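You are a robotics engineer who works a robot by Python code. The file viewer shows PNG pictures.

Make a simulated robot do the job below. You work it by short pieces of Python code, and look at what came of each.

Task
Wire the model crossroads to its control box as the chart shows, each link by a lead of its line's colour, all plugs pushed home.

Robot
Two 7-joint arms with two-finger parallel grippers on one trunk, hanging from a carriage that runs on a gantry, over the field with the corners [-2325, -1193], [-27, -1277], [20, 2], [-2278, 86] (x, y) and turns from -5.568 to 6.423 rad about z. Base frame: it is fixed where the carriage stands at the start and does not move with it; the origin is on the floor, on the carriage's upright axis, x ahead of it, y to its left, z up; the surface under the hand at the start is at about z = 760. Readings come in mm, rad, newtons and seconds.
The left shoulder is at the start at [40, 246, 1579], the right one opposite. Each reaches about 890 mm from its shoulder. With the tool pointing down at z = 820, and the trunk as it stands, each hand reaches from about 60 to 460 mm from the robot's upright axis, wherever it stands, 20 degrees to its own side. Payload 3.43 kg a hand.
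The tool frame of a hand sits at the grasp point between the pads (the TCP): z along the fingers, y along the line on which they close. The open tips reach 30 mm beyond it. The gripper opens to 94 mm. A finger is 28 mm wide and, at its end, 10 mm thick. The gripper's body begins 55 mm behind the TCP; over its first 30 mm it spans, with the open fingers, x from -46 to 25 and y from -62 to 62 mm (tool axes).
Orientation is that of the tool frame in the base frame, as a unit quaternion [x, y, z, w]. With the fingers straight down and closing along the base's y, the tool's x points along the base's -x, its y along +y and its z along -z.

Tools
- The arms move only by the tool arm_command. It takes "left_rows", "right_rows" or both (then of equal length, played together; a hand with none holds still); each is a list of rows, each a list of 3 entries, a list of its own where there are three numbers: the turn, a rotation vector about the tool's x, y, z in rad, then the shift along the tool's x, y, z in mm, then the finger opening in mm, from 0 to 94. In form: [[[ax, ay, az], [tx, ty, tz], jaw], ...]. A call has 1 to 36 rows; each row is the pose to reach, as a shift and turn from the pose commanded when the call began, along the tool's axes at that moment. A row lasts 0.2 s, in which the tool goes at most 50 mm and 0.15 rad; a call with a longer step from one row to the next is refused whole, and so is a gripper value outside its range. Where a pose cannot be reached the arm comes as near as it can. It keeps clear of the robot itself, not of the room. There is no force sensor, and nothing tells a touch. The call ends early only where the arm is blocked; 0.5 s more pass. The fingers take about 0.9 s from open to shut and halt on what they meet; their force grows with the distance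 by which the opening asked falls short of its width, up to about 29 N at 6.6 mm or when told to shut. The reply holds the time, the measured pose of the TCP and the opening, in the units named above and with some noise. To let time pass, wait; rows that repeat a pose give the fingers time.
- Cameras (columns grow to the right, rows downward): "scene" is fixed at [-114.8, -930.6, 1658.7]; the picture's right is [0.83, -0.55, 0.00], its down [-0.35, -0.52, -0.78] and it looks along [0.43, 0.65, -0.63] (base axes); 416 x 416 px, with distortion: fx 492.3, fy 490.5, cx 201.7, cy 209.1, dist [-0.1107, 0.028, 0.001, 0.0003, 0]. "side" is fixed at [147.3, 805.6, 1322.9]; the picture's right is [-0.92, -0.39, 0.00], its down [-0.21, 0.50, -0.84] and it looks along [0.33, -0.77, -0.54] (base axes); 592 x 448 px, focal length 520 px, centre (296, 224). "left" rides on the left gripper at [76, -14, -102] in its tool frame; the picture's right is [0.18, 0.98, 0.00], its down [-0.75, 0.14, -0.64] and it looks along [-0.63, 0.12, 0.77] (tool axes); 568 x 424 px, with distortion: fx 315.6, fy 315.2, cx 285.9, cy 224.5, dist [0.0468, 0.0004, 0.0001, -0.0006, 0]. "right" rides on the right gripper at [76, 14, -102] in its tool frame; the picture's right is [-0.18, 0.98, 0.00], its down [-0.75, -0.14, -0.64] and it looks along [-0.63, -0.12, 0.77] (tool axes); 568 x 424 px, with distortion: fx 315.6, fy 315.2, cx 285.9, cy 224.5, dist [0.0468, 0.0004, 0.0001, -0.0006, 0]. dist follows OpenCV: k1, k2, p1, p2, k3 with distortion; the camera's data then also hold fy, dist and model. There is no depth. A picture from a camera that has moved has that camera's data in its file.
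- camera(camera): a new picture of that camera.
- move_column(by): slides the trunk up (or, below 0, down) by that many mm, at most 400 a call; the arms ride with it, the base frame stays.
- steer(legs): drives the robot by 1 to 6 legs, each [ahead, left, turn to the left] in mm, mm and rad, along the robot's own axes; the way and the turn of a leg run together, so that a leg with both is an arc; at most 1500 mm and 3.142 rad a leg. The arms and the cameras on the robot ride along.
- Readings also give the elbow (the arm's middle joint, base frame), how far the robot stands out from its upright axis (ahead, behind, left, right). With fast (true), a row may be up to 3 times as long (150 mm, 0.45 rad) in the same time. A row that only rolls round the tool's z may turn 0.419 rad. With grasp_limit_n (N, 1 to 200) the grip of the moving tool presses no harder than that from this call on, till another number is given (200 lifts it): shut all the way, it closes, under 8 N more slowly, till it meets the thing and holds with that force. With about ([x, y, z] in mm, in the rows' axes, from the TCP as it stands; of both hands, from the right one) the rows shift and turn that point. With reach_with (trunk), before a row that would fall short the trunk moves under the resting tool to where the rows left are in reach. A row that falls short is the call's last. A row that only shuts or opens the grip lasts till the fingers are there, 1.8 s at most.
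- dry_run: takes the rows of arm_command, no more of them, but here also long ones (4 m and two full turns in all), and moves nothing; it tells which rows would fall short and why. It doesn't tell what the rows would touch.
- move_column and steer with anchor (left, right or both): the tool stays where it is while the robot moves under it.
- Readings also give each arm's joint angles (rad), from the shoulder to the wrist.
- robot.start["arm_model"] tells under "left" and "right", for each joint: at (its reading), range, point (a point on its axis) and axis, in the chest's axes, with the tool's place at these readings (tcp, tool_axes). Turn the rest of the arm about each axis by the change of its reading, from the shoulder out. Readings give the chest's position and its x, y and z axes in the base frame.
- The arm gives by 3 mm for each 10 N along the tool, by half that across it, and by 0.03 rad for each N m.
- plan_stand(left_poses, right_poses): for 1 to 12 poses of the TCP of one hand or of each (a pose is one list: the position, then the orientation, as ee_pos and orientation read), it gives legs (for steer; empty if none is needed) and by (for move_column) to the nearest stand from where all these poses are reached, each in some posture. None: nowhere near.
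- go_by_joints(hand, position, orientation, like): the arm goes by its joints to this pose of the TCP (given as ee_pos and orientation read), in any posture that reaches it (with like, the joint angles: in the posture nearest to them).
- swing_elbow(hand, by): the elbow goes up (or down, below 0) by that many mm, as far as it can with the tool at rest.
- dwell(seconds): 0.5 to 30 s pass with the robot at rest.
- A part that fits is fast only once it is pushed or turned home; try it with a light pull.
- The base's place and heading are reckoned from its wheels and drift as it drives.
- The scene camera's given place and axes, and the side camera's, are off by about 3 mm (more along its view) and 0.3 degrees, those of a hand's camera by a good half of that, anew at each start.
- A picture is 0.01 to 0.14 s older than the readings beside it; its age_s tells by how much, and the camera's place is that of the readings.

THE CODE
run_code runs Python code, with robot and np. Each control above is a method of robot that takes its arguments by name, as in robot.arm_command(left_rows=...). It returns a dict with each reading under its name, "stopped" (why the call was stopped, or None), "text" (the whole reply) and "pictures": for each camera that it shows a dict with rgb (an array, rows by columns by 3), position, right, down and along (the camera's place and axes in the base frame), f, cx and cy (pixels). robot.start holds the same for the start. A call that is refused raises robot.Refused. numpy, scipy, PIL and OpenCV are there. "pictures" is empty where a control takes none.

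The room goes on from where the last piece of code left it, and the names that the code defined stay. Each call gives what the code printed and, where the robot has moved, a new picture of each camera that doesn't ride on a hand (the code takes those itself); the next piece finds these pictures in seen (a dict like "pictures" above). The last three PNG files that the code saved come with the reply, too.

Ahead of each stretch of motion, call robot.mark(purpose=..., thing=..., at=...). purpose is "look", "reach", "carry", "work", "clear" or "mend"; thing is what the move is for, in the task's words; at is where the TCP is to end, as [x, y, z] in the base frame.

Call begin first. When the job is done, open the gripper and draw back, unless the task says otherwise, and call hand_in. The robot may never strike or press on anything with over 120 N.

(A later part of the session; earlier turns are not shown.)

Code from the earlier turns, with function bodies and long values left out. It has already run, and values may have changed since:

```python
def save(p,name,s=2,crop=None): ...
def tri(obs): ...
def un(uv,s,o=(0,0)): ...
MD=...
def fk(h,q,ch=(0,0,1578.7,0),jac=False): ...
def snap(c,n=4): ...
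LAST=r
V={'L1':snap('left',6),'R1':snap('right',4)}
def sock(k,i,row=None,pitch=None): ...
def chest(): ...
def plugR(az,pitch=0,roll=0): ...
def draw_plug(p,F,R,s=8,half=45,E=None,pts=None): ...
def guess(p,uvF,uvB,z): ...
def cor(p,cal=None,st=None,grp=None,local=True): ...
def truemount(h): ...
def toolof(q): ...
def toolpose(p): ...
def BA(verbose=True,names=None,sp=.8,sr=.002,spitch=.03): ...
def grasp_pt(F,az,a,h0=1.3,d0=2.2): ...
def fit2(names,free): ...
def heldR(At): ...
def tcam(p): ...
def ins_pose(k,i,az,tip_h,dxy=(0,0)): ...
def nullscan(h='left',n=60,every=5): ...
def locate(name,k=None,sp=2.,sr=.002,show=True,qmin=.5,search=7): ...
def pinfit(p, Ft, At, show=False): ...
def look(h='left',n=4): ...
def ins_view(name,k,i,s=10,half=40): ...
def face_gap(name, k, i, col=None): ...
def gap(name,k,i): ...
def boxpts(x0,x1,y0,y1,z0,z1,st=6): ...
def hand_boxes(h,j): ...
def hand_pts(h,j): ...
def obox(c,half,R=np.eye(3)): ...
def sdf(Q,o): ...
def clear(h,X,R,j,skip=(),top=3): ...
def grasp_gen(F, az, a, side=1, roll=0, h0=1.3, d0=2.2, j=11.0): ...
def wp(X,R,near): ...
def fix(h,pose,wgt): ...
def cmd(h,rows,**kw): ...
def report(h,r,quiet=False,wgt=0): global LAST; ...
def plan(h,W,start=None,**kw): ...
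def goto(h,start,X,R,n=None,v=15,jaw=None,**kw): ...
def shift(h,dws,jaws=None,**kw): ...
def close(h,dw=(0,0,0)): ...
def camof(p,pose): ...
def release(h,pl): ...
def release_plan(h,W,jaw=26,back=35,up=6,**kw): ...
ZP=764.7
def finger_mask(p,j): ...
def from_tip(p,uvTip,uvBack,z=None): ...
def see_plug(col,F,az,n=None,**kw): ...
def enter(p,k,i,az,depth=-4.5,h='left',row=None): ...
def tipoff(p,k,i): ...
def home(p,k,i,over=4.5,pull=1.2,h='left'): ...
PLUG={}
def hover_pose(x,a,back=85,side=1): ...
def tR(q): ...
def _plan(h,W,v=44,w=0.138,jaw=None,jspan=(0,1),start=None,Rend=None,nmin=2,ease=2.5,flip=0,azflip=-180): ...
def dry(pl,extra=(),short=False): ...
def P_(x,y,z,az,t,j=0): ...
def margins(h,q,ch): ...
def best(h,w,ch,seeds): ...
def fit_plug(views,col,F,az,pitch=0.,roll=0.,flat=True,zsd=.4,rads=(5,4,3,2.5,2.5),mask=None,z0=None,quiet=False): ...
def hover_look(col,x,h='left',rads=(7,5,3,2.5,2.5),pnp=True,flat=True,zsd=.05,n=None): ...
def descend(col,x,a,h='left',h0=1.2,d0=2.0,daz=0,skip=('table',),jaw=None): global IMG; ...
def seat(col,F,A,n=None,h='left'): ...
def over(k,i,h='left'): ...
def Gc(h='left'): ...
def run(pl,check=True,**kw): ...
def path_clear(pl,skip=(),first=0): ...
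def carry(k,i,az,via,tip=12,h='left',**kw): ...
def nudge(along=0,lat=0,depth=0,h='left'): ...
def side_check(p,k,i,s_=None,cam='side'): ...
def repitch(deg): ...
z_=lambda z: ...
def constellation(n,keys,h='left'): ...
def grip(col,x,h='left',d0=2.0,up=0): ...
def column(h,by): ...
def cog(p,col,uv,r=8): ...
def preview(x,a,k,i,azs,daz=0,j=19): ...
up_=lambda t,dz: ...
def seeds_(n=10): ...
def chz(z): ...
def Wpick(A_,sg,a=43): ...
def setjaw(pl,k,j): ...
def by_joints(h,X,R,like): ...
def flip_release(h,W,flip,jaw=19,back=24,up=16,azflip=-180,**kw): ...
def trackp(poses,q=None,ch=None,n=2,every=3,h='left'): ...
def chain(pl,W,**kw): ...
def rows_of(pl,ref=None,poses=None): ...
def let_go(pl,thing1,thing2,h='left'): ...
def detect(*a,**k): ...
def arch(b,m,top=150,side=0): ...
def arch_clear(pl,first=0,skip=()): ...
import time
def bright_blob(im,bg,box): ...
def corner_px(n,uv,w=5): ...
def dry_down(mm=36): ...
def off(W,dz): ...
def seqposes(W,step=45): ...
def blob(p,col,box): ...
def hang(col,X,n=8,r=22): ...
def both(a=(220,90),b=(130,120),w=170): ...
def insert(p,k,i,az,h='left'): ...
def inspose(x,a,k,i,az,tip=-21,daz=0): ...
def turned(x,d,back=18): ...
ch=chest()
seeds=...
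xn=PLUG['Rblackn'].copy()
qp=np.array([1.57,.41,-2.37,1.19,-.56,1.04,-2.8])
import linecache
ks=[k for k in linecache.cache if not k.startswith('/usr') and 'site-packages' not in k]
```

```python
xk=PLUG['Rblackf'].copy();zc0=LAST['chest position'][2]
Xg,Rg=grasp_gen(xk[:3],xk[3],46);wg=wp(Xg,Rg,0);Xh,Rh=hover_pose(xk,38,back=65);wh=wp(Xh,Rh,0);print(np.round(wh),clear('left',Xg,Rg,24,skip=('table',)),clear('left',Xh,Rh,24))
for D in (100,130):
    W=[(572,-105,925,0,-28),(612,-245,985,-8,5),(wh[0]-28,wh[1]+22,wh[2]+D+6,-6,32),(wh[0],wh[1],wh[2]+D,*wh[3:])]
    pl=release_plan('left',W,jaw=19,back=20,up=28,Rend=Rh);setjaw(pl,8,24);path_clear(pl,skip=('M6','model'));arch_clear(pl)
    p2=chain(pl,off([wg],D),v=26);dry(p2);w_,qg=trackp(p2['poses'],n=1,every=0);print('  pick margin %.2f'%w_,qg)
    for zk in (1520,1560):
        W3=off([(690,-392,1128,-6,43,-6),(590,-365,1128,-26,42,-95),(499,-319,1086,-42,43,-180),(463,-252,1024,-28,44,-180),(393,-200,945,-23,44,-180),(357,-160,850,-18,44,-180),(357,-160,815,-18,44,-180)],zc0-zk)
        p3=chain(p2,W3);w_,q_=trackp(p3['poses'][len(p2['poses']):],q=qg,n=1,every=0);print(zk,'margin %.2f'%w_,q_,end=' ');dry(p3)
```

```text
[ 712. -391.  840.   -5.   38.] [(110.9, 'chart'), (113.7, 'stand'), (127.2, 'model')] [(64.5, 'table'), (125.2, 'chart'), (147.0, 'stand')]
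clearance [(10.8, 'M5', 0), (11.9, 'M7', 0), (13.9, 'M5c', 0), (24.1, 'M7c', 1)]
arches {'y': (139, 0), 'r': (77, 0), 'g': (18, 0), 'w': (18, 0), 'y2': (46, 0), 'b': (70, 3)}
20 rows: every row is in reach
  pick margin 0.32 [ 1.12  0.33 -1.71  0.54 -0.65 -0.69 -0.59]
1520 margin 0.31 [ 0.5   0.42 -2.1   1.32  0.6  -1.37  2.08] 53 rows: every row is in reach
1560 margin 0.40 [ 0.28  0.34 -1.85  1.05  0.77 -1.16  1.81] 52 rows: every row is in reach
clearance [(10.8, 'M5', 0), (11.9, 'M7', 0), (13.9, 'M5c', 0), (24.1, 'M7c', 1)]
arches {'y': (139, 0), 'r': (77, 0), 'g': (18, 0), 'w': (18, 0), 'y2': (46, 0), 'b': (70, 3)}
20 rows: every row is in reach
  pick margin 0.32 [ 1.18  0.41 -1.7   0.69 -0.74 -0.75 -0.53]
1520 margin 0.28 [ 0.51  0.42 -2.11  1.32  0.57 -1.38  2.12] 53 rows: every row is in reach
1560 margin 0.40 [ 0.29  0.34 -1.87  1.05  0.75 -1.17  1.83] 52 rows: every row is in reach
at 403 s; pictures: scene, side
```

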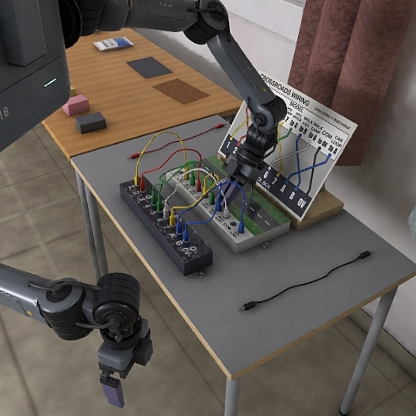

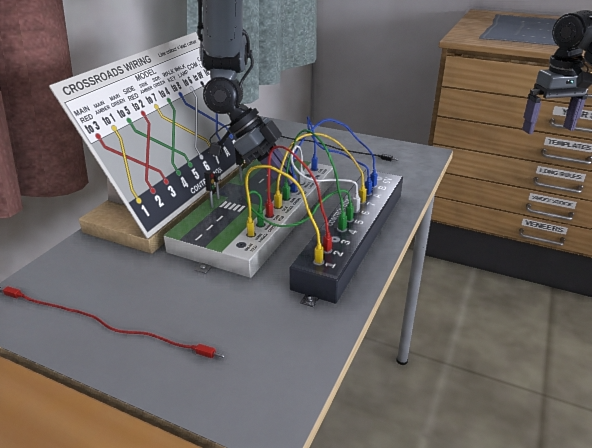

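```python
D=110
W=[(572,-105,925,0,-28),(612,-245,980,-8,5),(wh[0]-28,wh[1]+22,wh[2]+D+6,-6,32),(wh[0],wh[1],wh[2]+D,*wh[3:])]
pl=release_plan('left',W,jaw=19,back=20,up=28,Rend=Rh);setjaw(pl,8,24)
print([min((d,k) for d,k in clear('left',X,R,19,top=30) if k.startswith('post') or k=='chart') for X,R,j in pl['poses'][:12]])
assert dry(chain(pl,off([wg],D),v=26))
r=let_go(pl,'blue plug in WALK KEY','black lead, first plug');print(r['left_elbow'])
if r['left_elbow'][2]-D>1035:
    robot.mark(purpose='reach',thing='black lead, first plug',at=[float(a) for a in Xh])
    column('left',-D);n,xk=hover_look('black',xk)
```

```text
[(19.5, 'post3'), (33.0, 'post3'), (44.7, 'chart'), (60.2, 'chart'), (78.4, 'chart'), (99.2, 'chart'), (119.7, 'chart'), (137.2, 'chart'), (126.8, 'chart'), (121.3, 'chart'), (126.0, 'chart'), (138.6, 'chart')]
20 rows: every row is in reach
14 rows: every row is in reach
t=407.9 G [ 712. -391.  950.] az -4.7 tilt 37.8 jaw 23.9 q [ 1.45  0.43 -2.09  0.96 -0.99 -0.44 -0.06] chest 1382.0 read-cmd [0.4 0.6 0. ] [-0.2  0.2  0.1]
[509.7, -129.9, 1329.2]
chest moved -111.3
t=409.8 G [ 714. -391.  839.] az -4.8 tilt 37.8 jaw 23.9 q [ 1.46  0.42 -2.11  0.97 -0.99 -0.43 -0.05] chest 1270.7 read-cmd [ 2.4  0.2 -0.6] [-0.1  0.2  0. ]
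black F [ 770.55 -396.9   764.7 ] az/pitch/roll [-6. -0. -0.] bias -0.15 rms 0.16 [54]
at 410 s; pictures: scene, side, a.png
```

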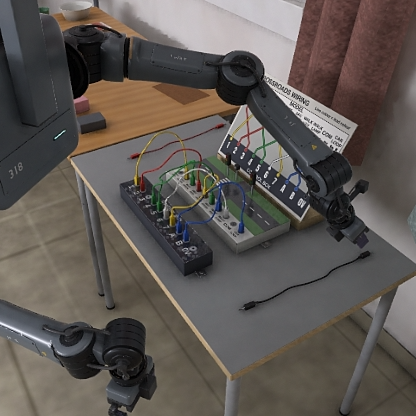

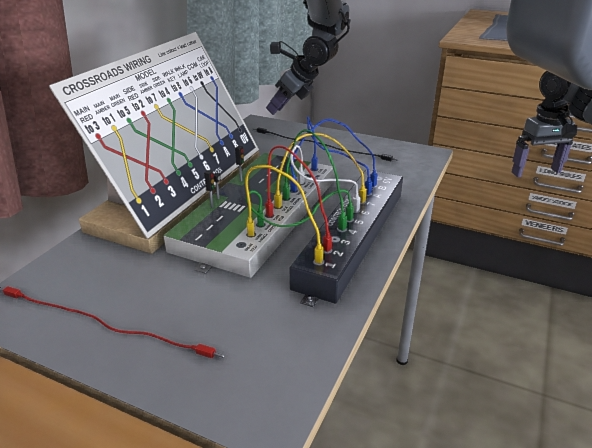

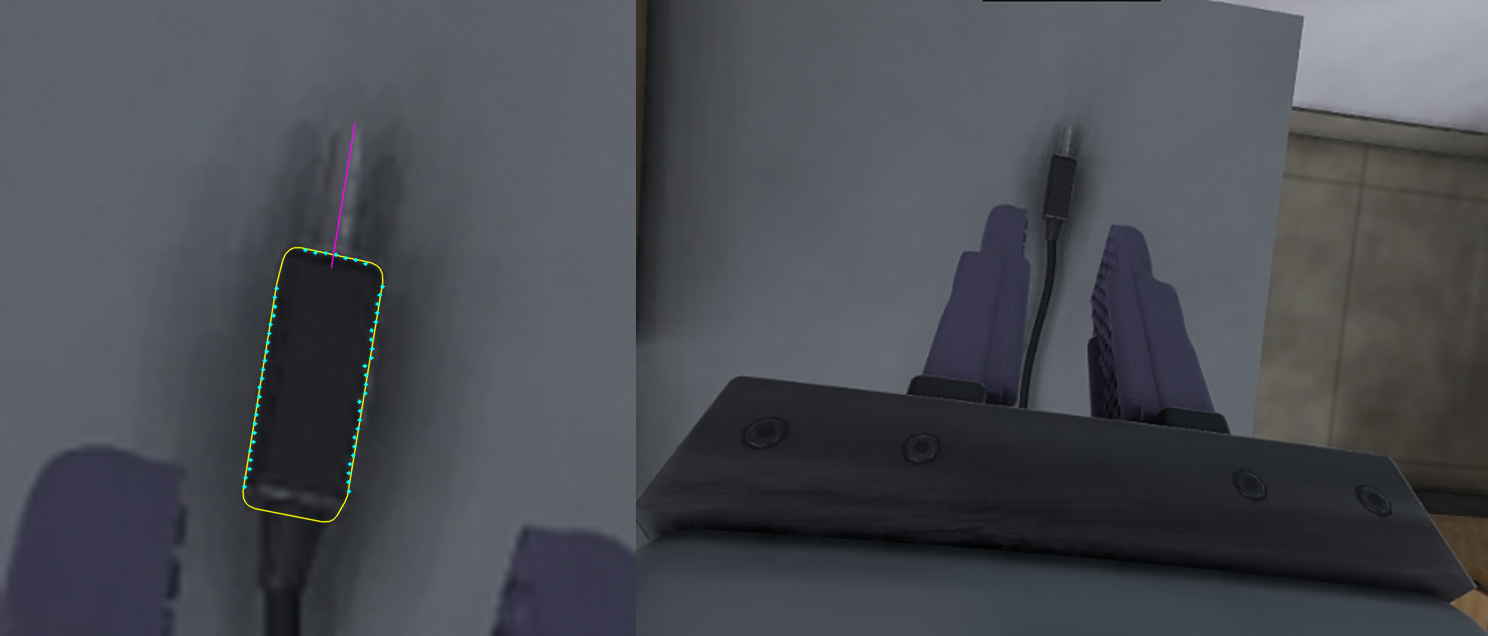

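```python
robot.mark(purpose='reach',thing='black lead, first plug',at=[float(a) for a in grasp_gen(xk[:3],xk[3],46)[0]])
xk2=descend('black',xk,46,h0=1.2,d0=2.0)
```

```text
clearance [(109.4, 'chart', 5), (112.4, 'stand', 5), (125.8, 'model', 5)]
6 rows: every row is in reach
t=411.5 G [ 755. -393.  778.] az -5.7 tilt 45.9 jaw 23.9 q [ 1.24  0.29 -2.12  0.58 -0.75 -0.47 -0.23] chest 1272.7 read-cmd [3.2 2.  0.4] [-0.1  0.1  0.3]
black F [ 770.07 -398.24  764.7 ] az/pitch/roll [-5.43  0.   -0.  ] bias -0.44 rms 0.17 [73]
in tool F [ 3.74  1.54 41.97] A [ 0.69 -0.01  0.72]
at 411 s; pictures: scene, side, a.png
```

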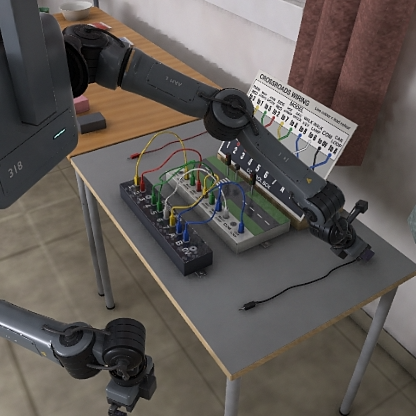

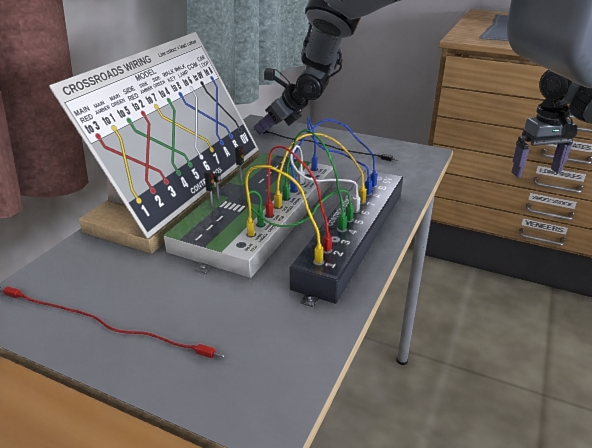

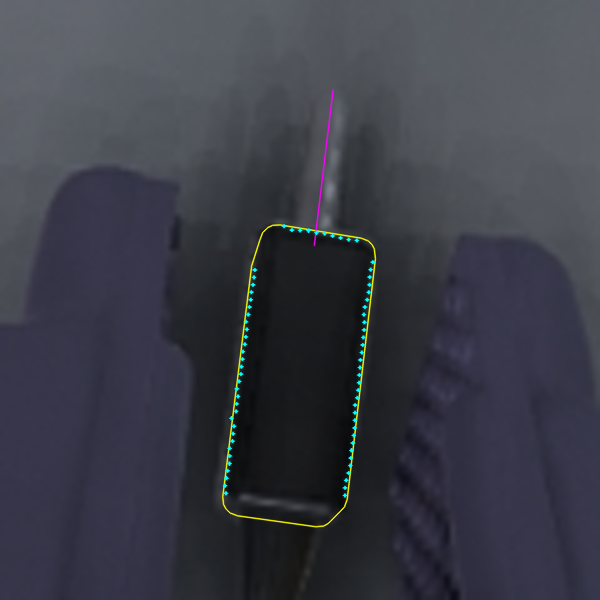

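```python
n=grip('black',xk2,up=0)
for az in (155,160,165,170):print(az,clear('left',*ins_pose('B',9,az,-16)[:2],19,skip=('box',)))
dz=280
W=[(690,-392,1128,-6,43,-6),(590,-365,1128,-26,42,-95),(499,-319,1086,-42,43,-180)]
Wn=[(463,-252,1024,152,-44),(393,-200,945,157,-44),(357,-160,850,162,-44),(357,-160,815,162,-44)]
pl=plan('left',off(W,-dz),v=34,ease=5.2)
dry(pl);dry(chain(pl,off(Wn,-dz)))
```

```text
t=412.1 G [ 753. -396.  777.] az -5.9 tilt 45.9 jaw 11.0 q [ 1.24  0.28 -2.12  0.57 -0.76 -0.47 -0.23] chest 1272.5 read-cmd [ 1.5  0.7 -0.2] [-0.1  0.1  0.1]
seat [ 0.7  -0.03 -0.  ] {'F': array([ 4.59, -0.03, 42.85]), 'A': array([ 0.69, -0.  ,  0.72]), 'col': 'black'} tip corner behind face 2.7
155 [(5.1, 'B8c'), (6.6, 'B8'), (33.6, 'B7')]
160 [(6.6, 'B8c'), (7.9, 'B8'), (36.2, 'B7')]
165 [(8.2, 'B8c'), (9.1, 'B8'), (38.7, 'B7')]
170 [(10.1, 'B8'), (10.3, 'B8c'), (40.8, 'B7')]
27 rows: every row is in reach
38 rows: every row is in reach
at 412 s; pictures: scene, side, a.png
```

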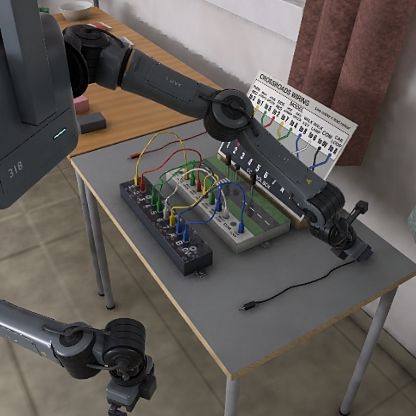

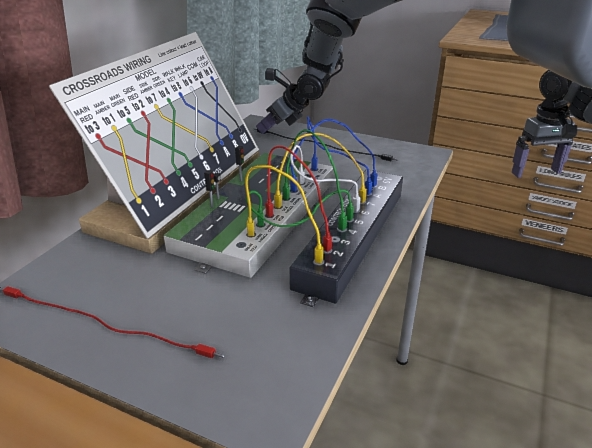

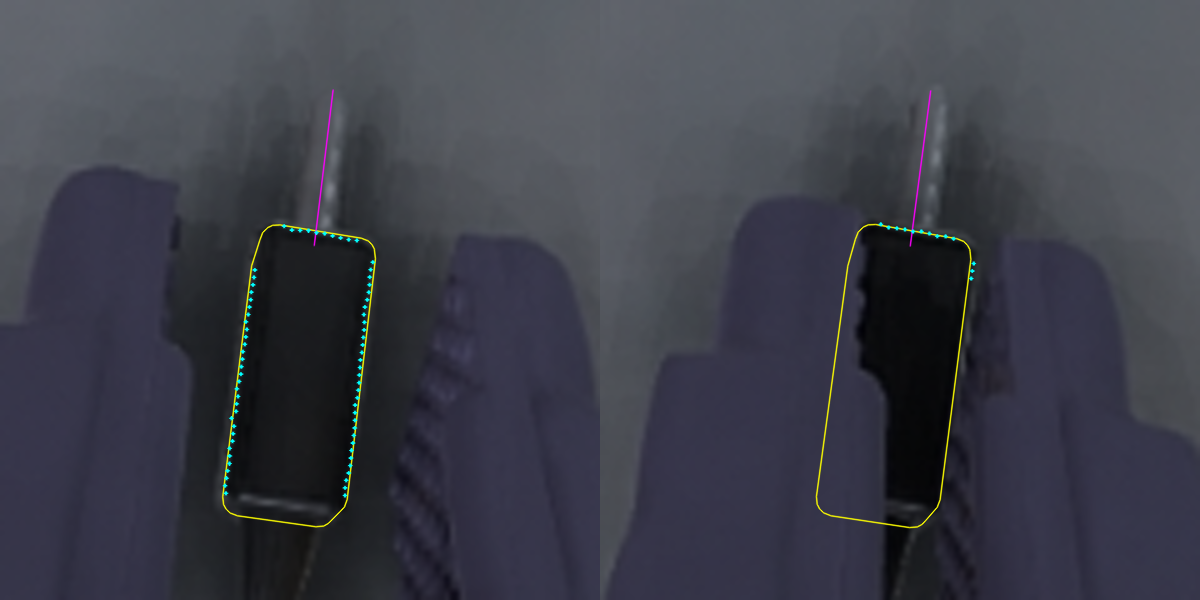

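```python
Xi,Ri,wi=ins_pose('B',9,166,12)
robot.mark(purpose='carry',thing='black lead to control box socket 0V',at=[float(a) for a in Xi])
column('left',dz);pl=plan('left',W,v=34,ease=5.2);path_clear(pl)
if dry(pl):
    run(pl,check=False)
    ims=[];SS=[]
    for i in range(5):
        s1=snap('scene',1);s2=snap('side',1);SS.append((s1,s2));ims.append(np.vstack([s1['rgb'][230:320,240:330],s2['rgb'][85:175,295:385]]));time.sleep(.1)
    save(np.hstack(ims),'a.png',4)
```

```text
chest moved 278.6
t=416.1 G [ 752. -396. 1056.] az -5.9 tilt 45.9 jaw 11.0 q [ 1.25  0.28 -2.13  0.57 -0.76 -0.46 -0.22] chest 1551.1 read-cmd [ 1.2  0.6 -1.6] [-0.1  0.1  0.1]
clearance [(164.3, 'chart', 0), (267.2, 'M9c', 26), (274.9, 'B8c', 26), (275.3, 'M9', 26)]
27 rows: every row is in reach
t=421.9 G [ 500. -320. 1087.] az 137.8 tilt -43.0 jaw 11.0 q [ 0.87  0.92 -1.58  1.93 -0.32 -1.15  2.02] chest 1551.1 read-cmd [ 0.7 -0.6  1. ] [-0.1  0.1 -0.2]
at 423 s; pictures: scene, side, a.png
```

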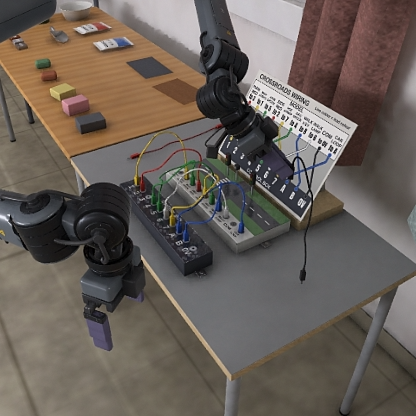

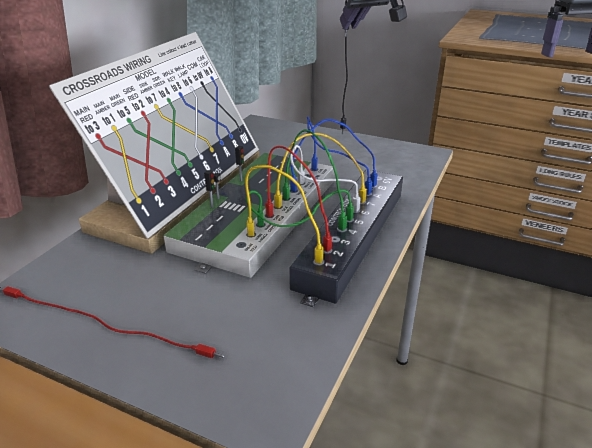

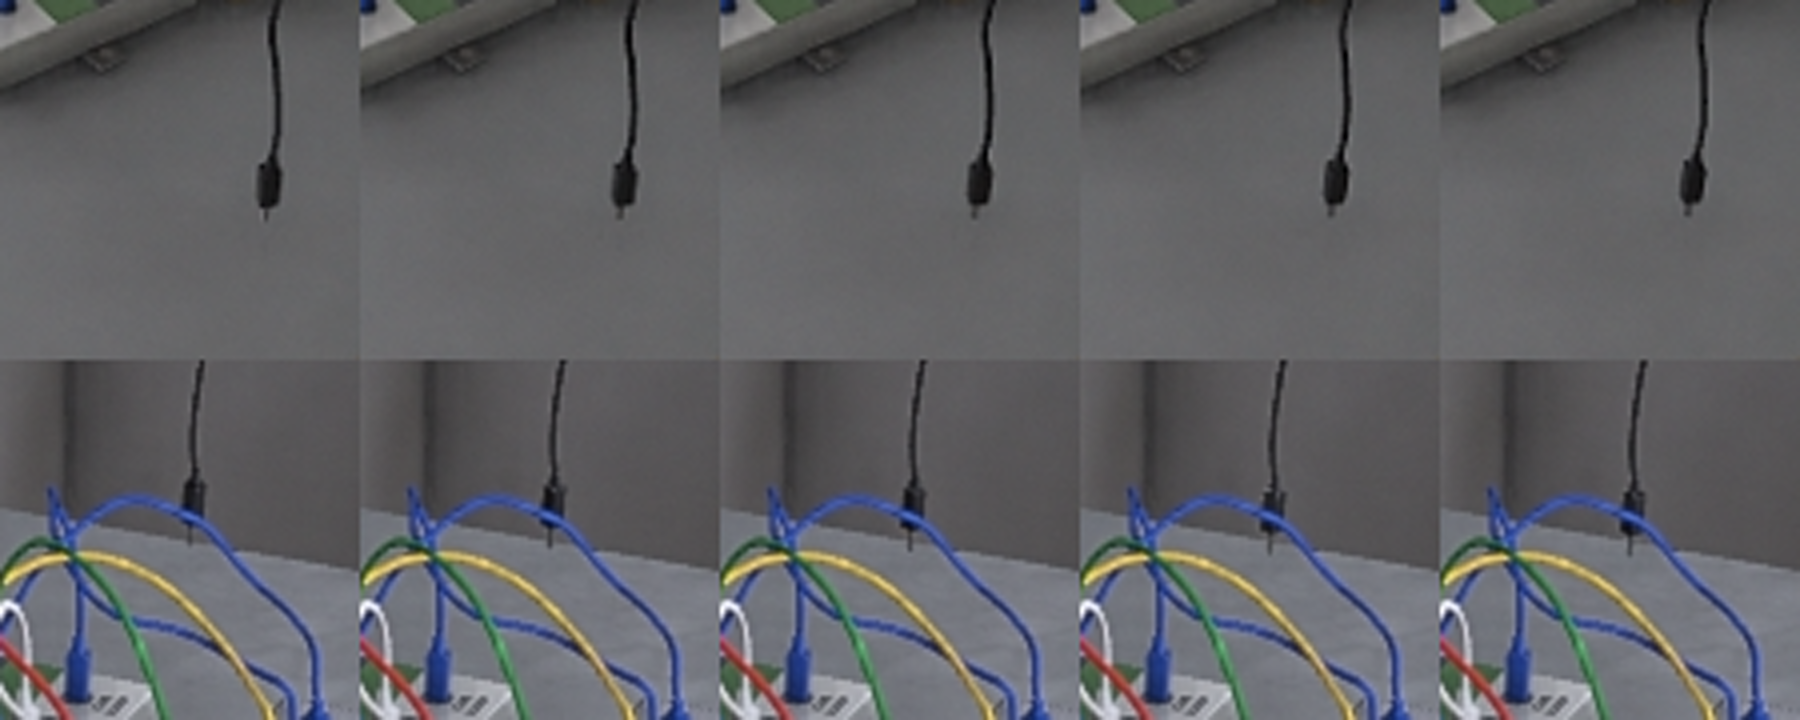

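```python
for (s1,s2),a,b in zip([SS[0],SS[2],SS[4]],[(266,219),(974-720,217),(1688-1440,215)],[(189,544-360),(910-720,550-360),(1629-1440,554-360)]):
    P,e=tri([(cor(s1),un(a,4,(240,230))),(cor(s2),un(b,4,(295,85)))]);print(P,e,P-Gc())
ims=[];SS=[]
for i in range(5):
    s1=snap('scene',1);s2=snap('side',1);SS.append((s1,s2));ims.append(np.vstack([s1['rgb'][230:320,240:330],s2['rgb'][85:175,295:385]]));time.sleep(.12)
save(np.hstack(ims),'a.png',4)
```

```text
[ 529.35 -406.69  796.68] [array([-0.2,  0.2]), array([-0.2, -0.1])] [  30.3   -87.65 -289.38]
[ 526.16 -400.42  795.16] [array([-0.,  0.]), array([-0., -0.])] [  27.12  -81.38 -290.89]
[ 525.33 -396.43  793.98] [array([-0.,  0.]), array([-0., -0.])] [  26.29  -77.39 -292.07]
at 425 s; pictures: a.png
```

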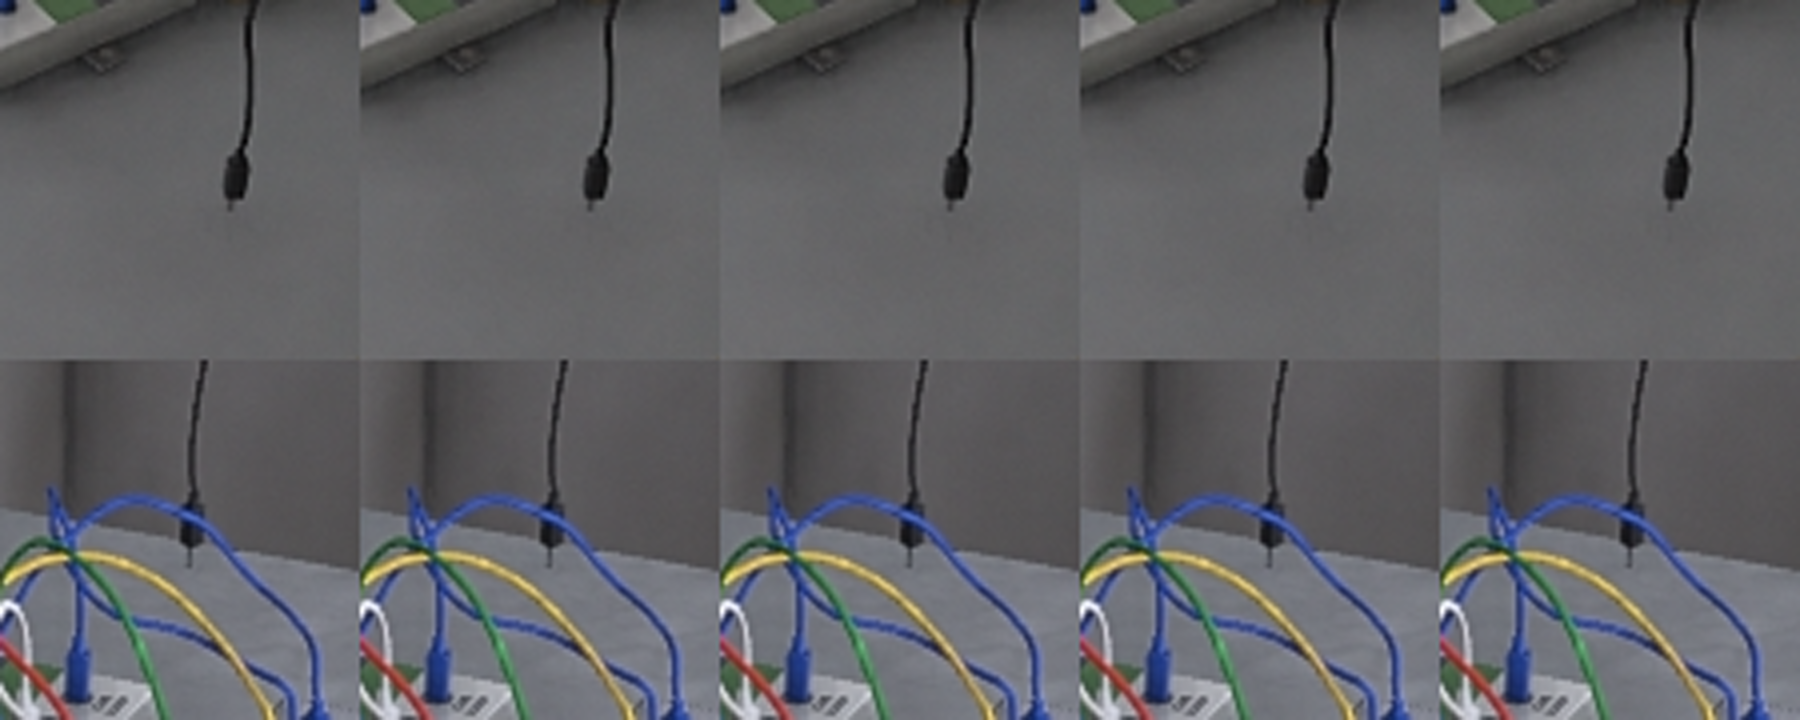

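```python
s1,s2=SS[-1];P,e=tri([(cor(s1),un((231,209),4,(240,230))),(cor(s2),un((189,207),4,(295,85)))]);print(P,P-Gc())
for az in (164,168,172):
    X,R,w=ins_pose('B',9,az,-21);pl=plan('left',[(521,-298,1066,149,-43),(463,-252,1024,152,-44),(393,-202,945,159,-44),(360,-167,886,az-1,-44),wp(X,R,az)],Rend=R,v=30)
    print(az,'%.2f'%trackp(pl['poses'],n=1,every=0)[0],end=' ');dry(pl)
arch_clear(pl)
n,p=carry('B',9,166,[(521,-298,1066,149,-43),(463,-252,1024,152,-44),(393,-202,945,159,-44),(360,-167,886,165,-44)],v=30)
save(both((260,100),(150,170)),'b.png',1);save(V[n]['rgb'],'c.png',2)
```

```text
[ 521.89 -385.16  790.51] [  22.84  -66.12 -295.55]
164 0.41 16 rows: every row is in reach
168 0.44 16 rows: every row is in reach
172 0.44 16 rows: every row is in reach
arches {'y': (270, 14), 'r': (228, 13), 'g': (163, 13), 'w': (100, 15), 'y2': (74, 15), 'b': (48, 15)}
at home [(8.6, 'B8c'), (9.3, 'B8'), (39.1, 'B7')]
clearance [(14.1, 'B8', 14), (17.0, 'B8c', 14), (31.3, 'box', 14), (74.8, 'B7c', 11)]
15 rows: every row is in reach
t=428.2 G [ 356. -162.  859.] az 166.0 tilt -43.9 jaw 11.0 q [ 0.57  0.44 -2.08  1.42  0.22 -1.48  2.45] chest 1549.7 read-cmd [ 0.5 -2.2  2.2] [0.2 0.1 0. ]
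L157 B9  corr [0.35 1.16 0.31] [ 0. -0.  0.] rms 0.00
pnp-cmd [ 0.95 -0.78  2.44]
tip - socket [ 0.92 -0.75 14.52] lean deg [-0.08  0.18]
at 428 s; pictures: scene, side, a.png, b.png, c.png
```

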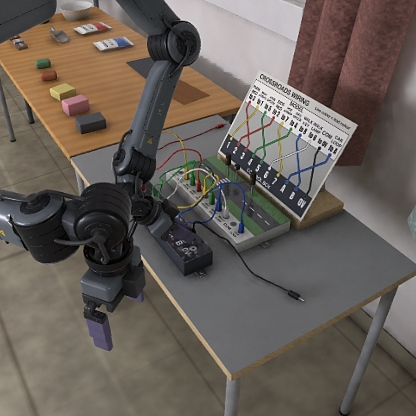

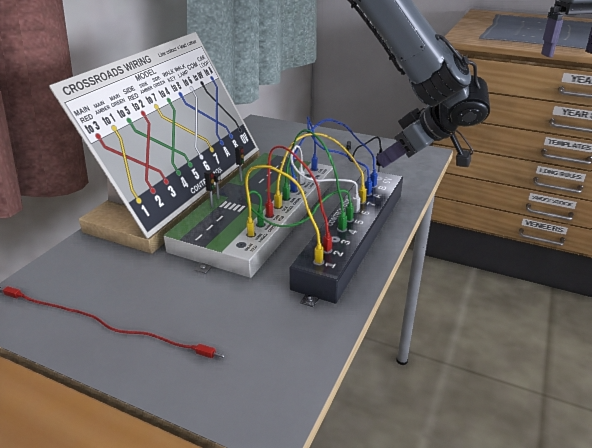

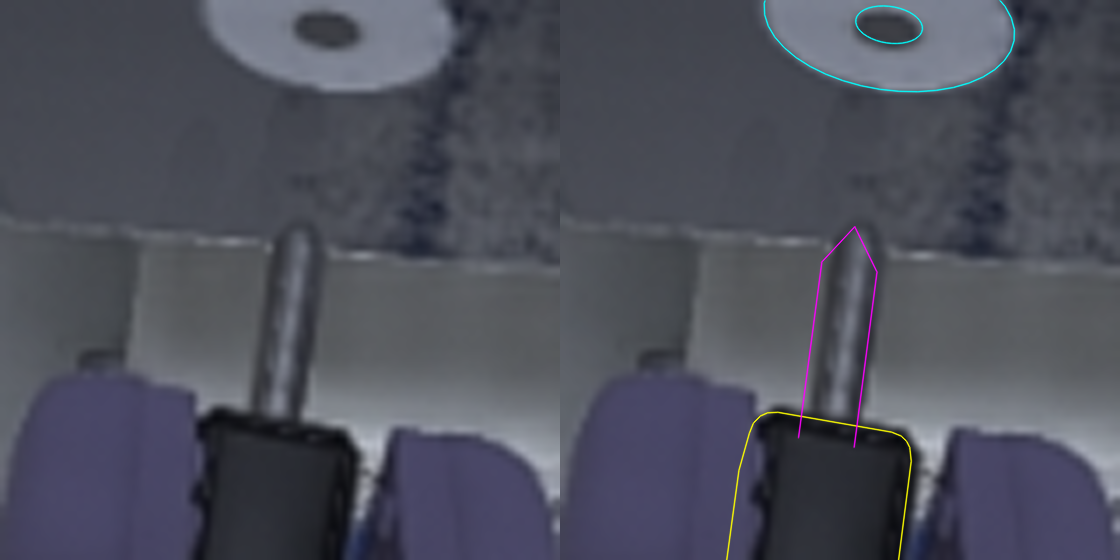

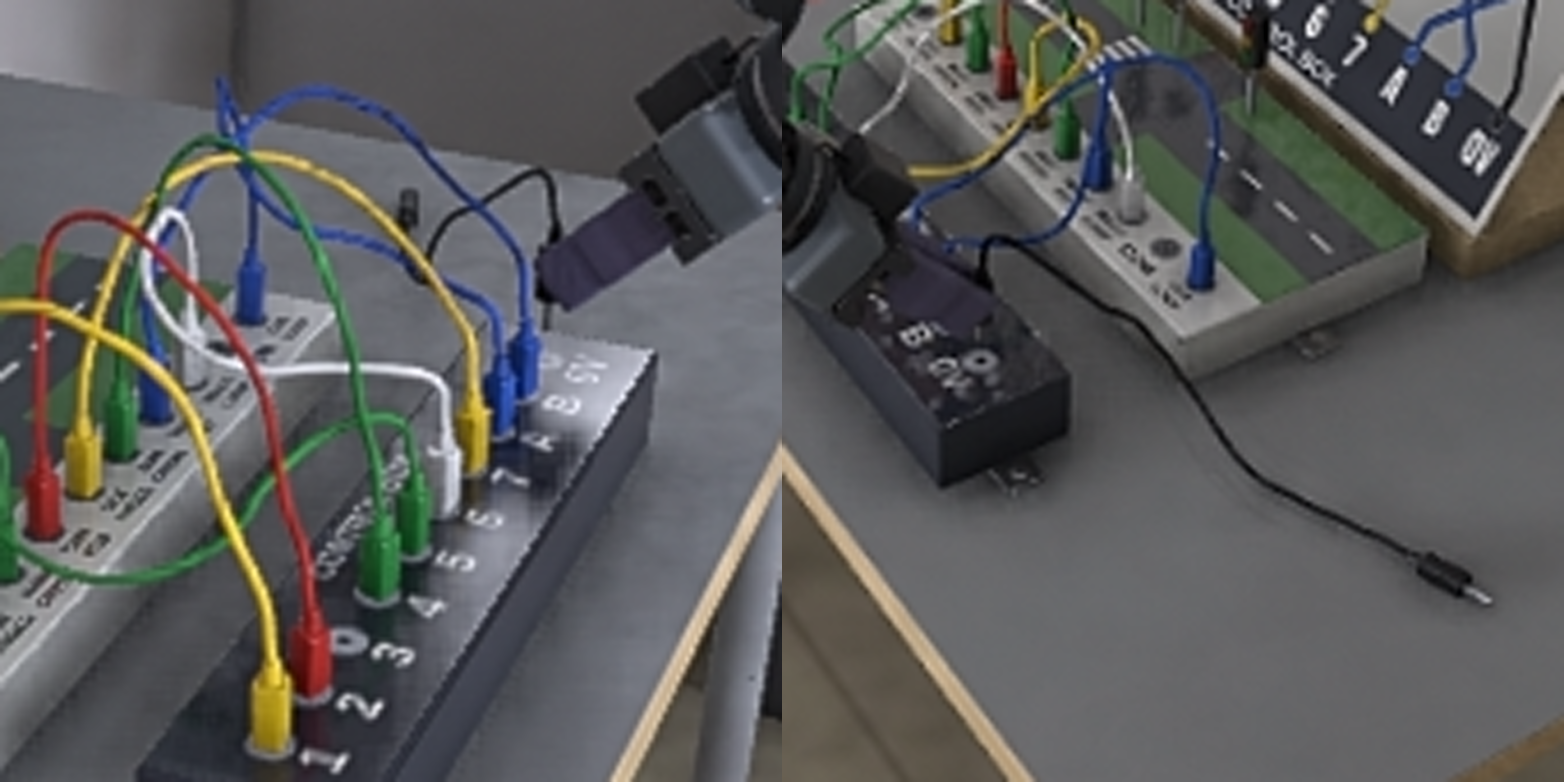

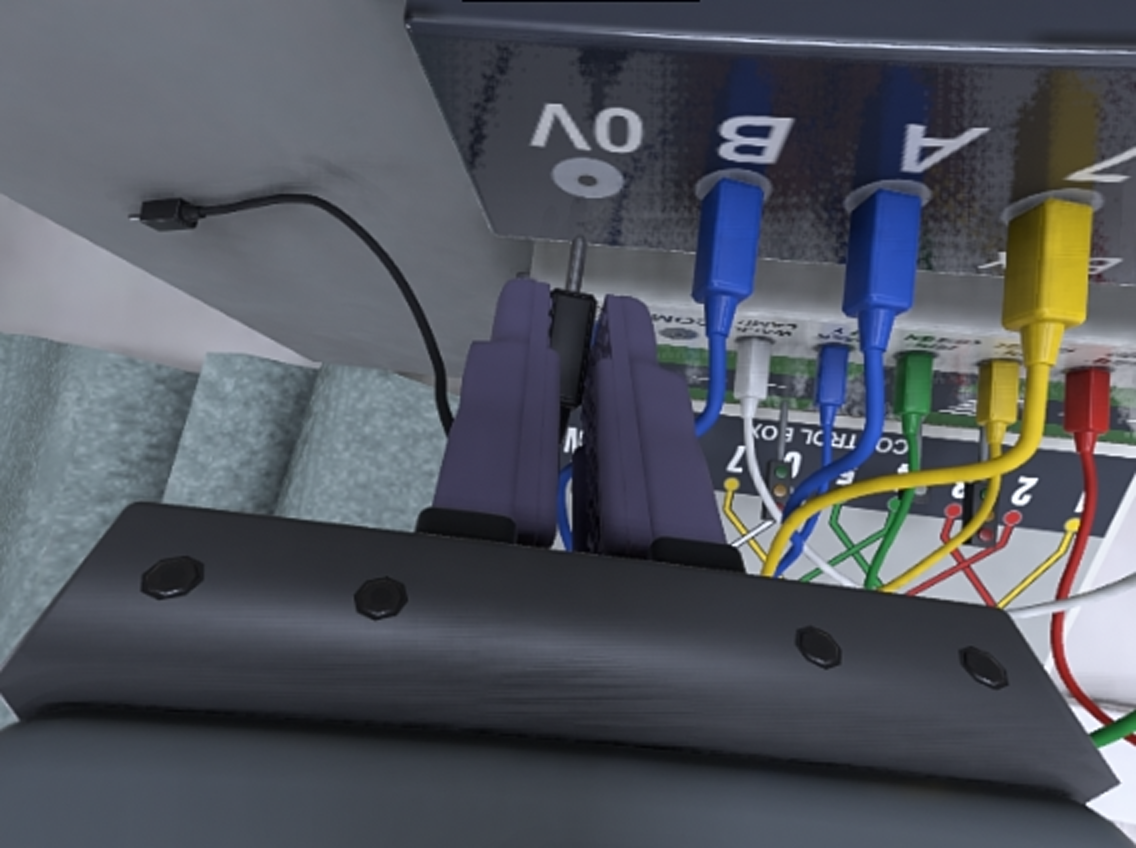

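```python
nudge(.2,.3,-.4)
p2_=locate(n,qmin=.4);print(tipoff(p2_,'B',9))
p=locate(n,k='B')
save(np.vstack([side_check(p,'B',9),side_check(p,'B',9,cam='scene')]),'a.png',1)
```

```text
L157 M8 B9  corr [-0.41  1.27  0.75] [ 0.01 -0.    0.05] rms 0.01
[-0.14 -0.28 14.91]
L157 B9  corr [0.35 1.16 0.31] [ 0. -0.  0.] rms 0.00
mm per zoomed px 0.133
mm per zoomed px 0.155
at 428 s; pictures: a.png
```

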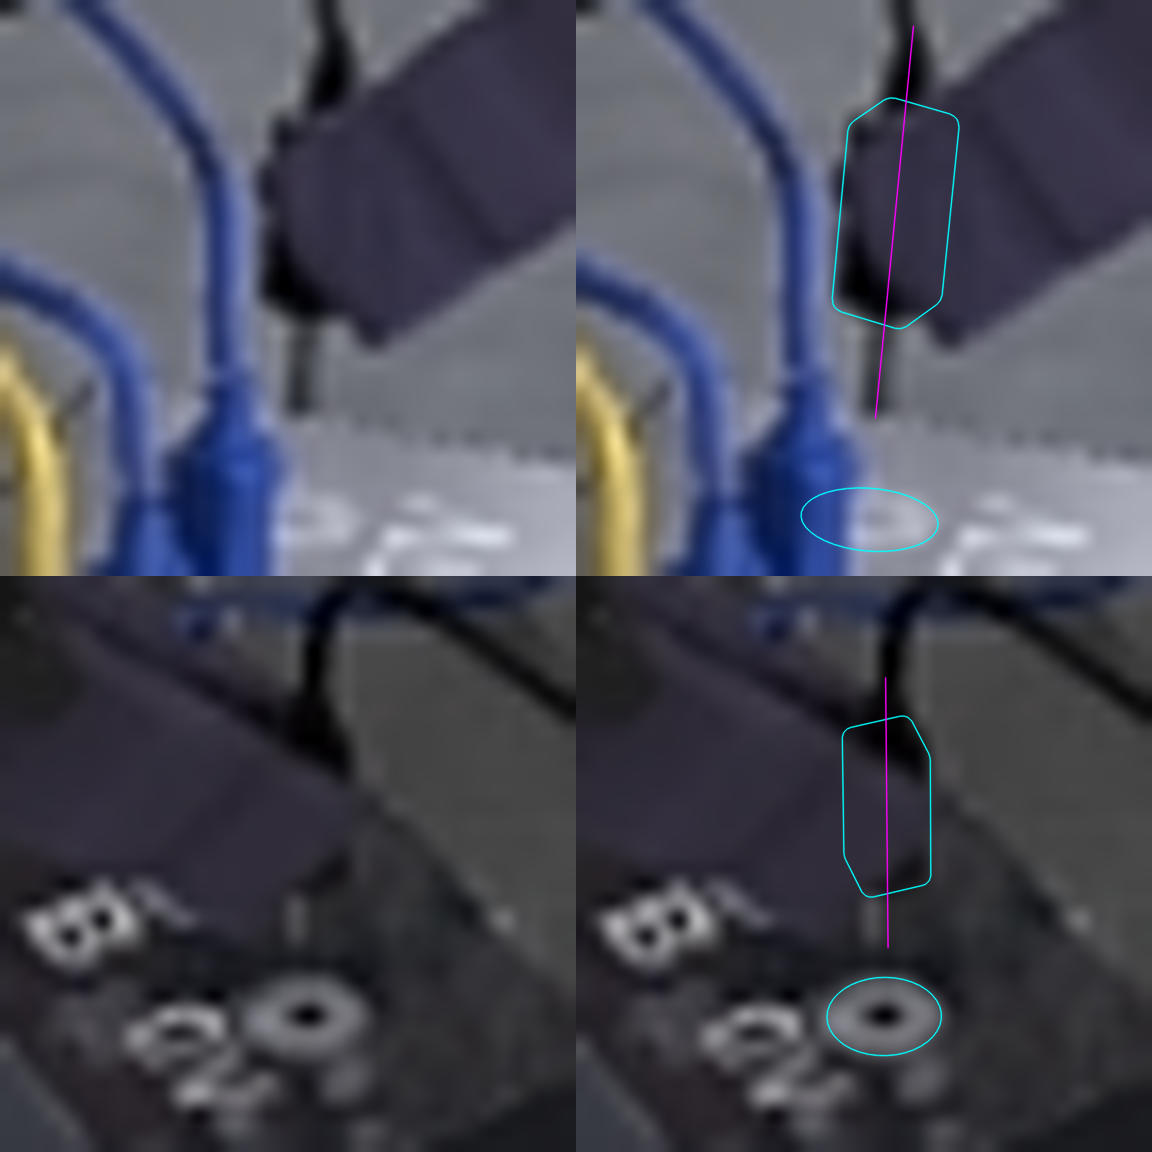

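```python
p=locate(n,qmin=.4)
n,p=insert(p,'B',9,166)
s1=snap('scene',8);s2=snap('side',8);c1,c2=cor(s1),cor(s2)
save(s1['rgb'],'b.png',10,(250,265,330,325))
```

```text
L157 M8 B9  corr [-0.41  1.27  0.75] [ 0.01 -0.    0.05] rms 0.01
8 rows: every row is in reach
t=429.4 G [ 358. -161.  841.] az 165.8 tilt -44.1 jaw 11.0 q [ 0.56  0.4  -2.09  1.33  0.12 -1.42  2.57] chest 1550.1 read-cmd [ 1.8 -0.2  1.5] [-0.4  0.  -0.2]
L158 B9  corr [-0.64 -0.07 -1.5 ] [ 0.  0. -0.] rms 0.00
tip - socket [ 1.09 -0.48 -5.61] lean deg [ 0.02 -0.45]
t=430.6 G [ 357. -160.  828.] az 166.1 tilt -44.9 jaw 11.0 q [ 0.54  0.37 -2.09  1.26  0.13 -1.41  2.57] chest 1550.4 read-cmd [-0.2  1.2  5.1] [-0.4 -0.8  0.1]
no sockets
tip - socket [  1.58   0.62 -16.57] lean deg [ 0.79 -0.44]
profile -1.5:40,42,49 -1.2:47,50,58 -0.9:48,50,58 -0.6:48,51,58 -0.3:51,53,61 0.0:48,51,58 0.3:36,38,44 0.6:24,26,31 0.9:17,19,24 1.2:16,17,22 1.5:23,25,30 1.8:34,36,41
t=431.3 G [ 357. -161.  828.] az 165.9 tilt -44.2 jaw 11.0 q [ 0.54  0.38 -2.08  1.27  0.13 -1.4   2.56] chest 1549.8 read-cmd [-0.  -0.3  0. ] [-0.4 -0.1 -0.1]
no sockets
tip - socket [  1.06  -1.01 -16.8 ] lean deg [ 0.1  -0.46]
profile -1.5:46,49,56 -1.2:46,49,57 -0.9:45,48,56 -0.6:47,50,57 -0.3:51,53,60 0.0:43,46,52 0.3:28,30,36 0.6:23,24,29 0.9:19,20,25 1.2:18,20,25 1.5:27,29,34 1.8:36,38,44
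rose under the pull -0.23
at 431 s; pictures: scene, side, a.png, b.png
```

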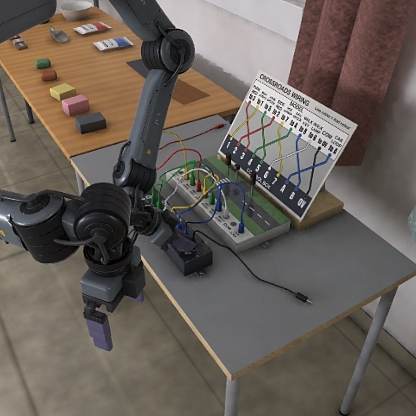

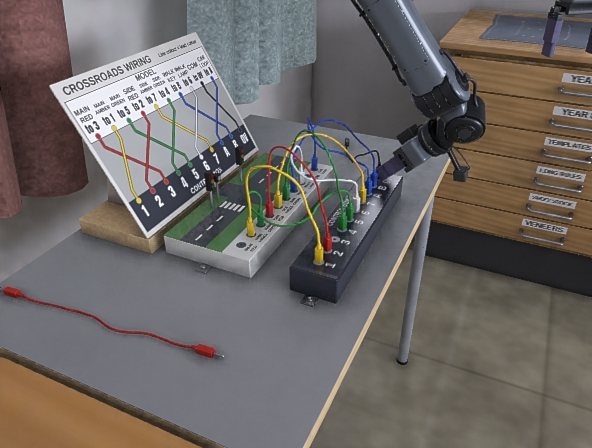

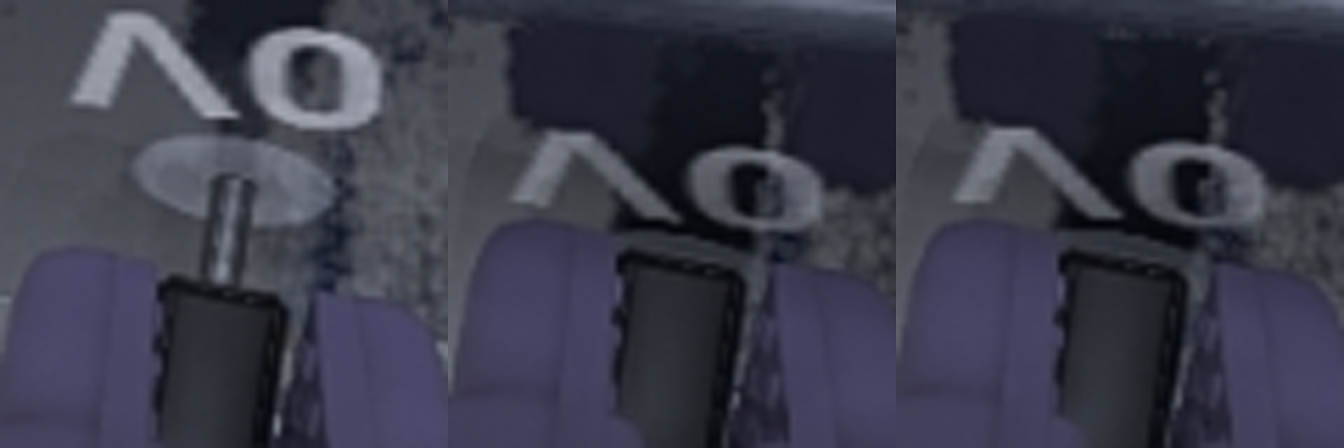

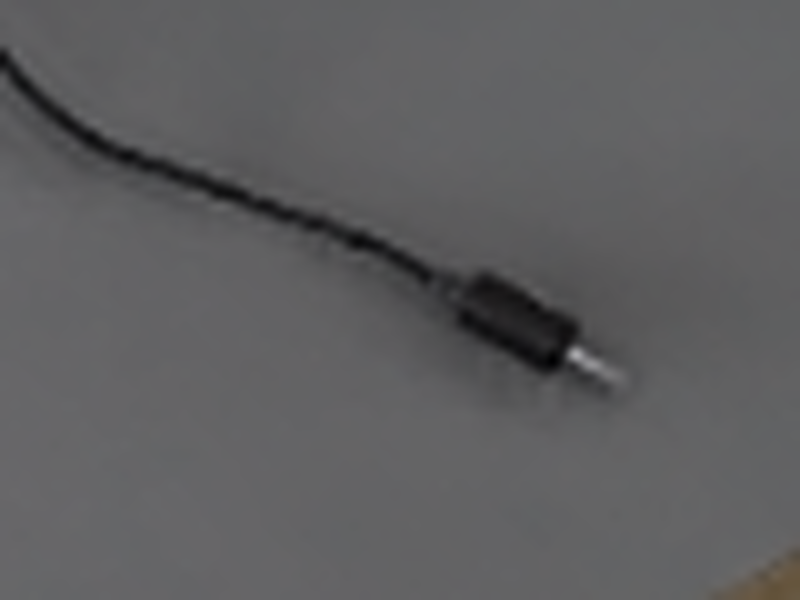

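```python
n=look(n=8);ph=cor(V[n])
im=V[n]['rgb'][105:215,250:480];save((255*(im/255.)**.55).astype(np.uint8),'a.png',7)
F,az=guess(c1,un((565,350),10,(250,265)),un((470,297),10,(250,265)),ZP);print(F,az)
x2,E=fit_plug([c1,c2],'black',F,az,zsd=2,flat=False,rads=(2.5,2,1.5,1.5))
x2f,E=fit_plug([c1,c2,ph],'black',F,az,zsd=2,flat=False,rads=(3,2.5,2,1.5,1.5))
save(np.hstack([draw_plug(c,x2f[:3],plugR(*x2f[3:]),s=12,half=22,E=e) for c,e in zip((c1,c2,ph),E)]),'b.png',1)
```

```text
[ 520.22 -423.39  764.7 ] -73.34938758495338
black F [ 519.85 -423.97  765.32] az/pitch/roll [-69.55   3.84   0.2 ] bias 0.06 rms 0.12 [16, 7]
black F [ 519.52 -424.02  765.03] az/pitch/roll [-72.54  -0.72   4.3 ] bias 0.10 rms 0.15 [16, 7, 33]
at 431 s; pictures: a.png, b.png
```

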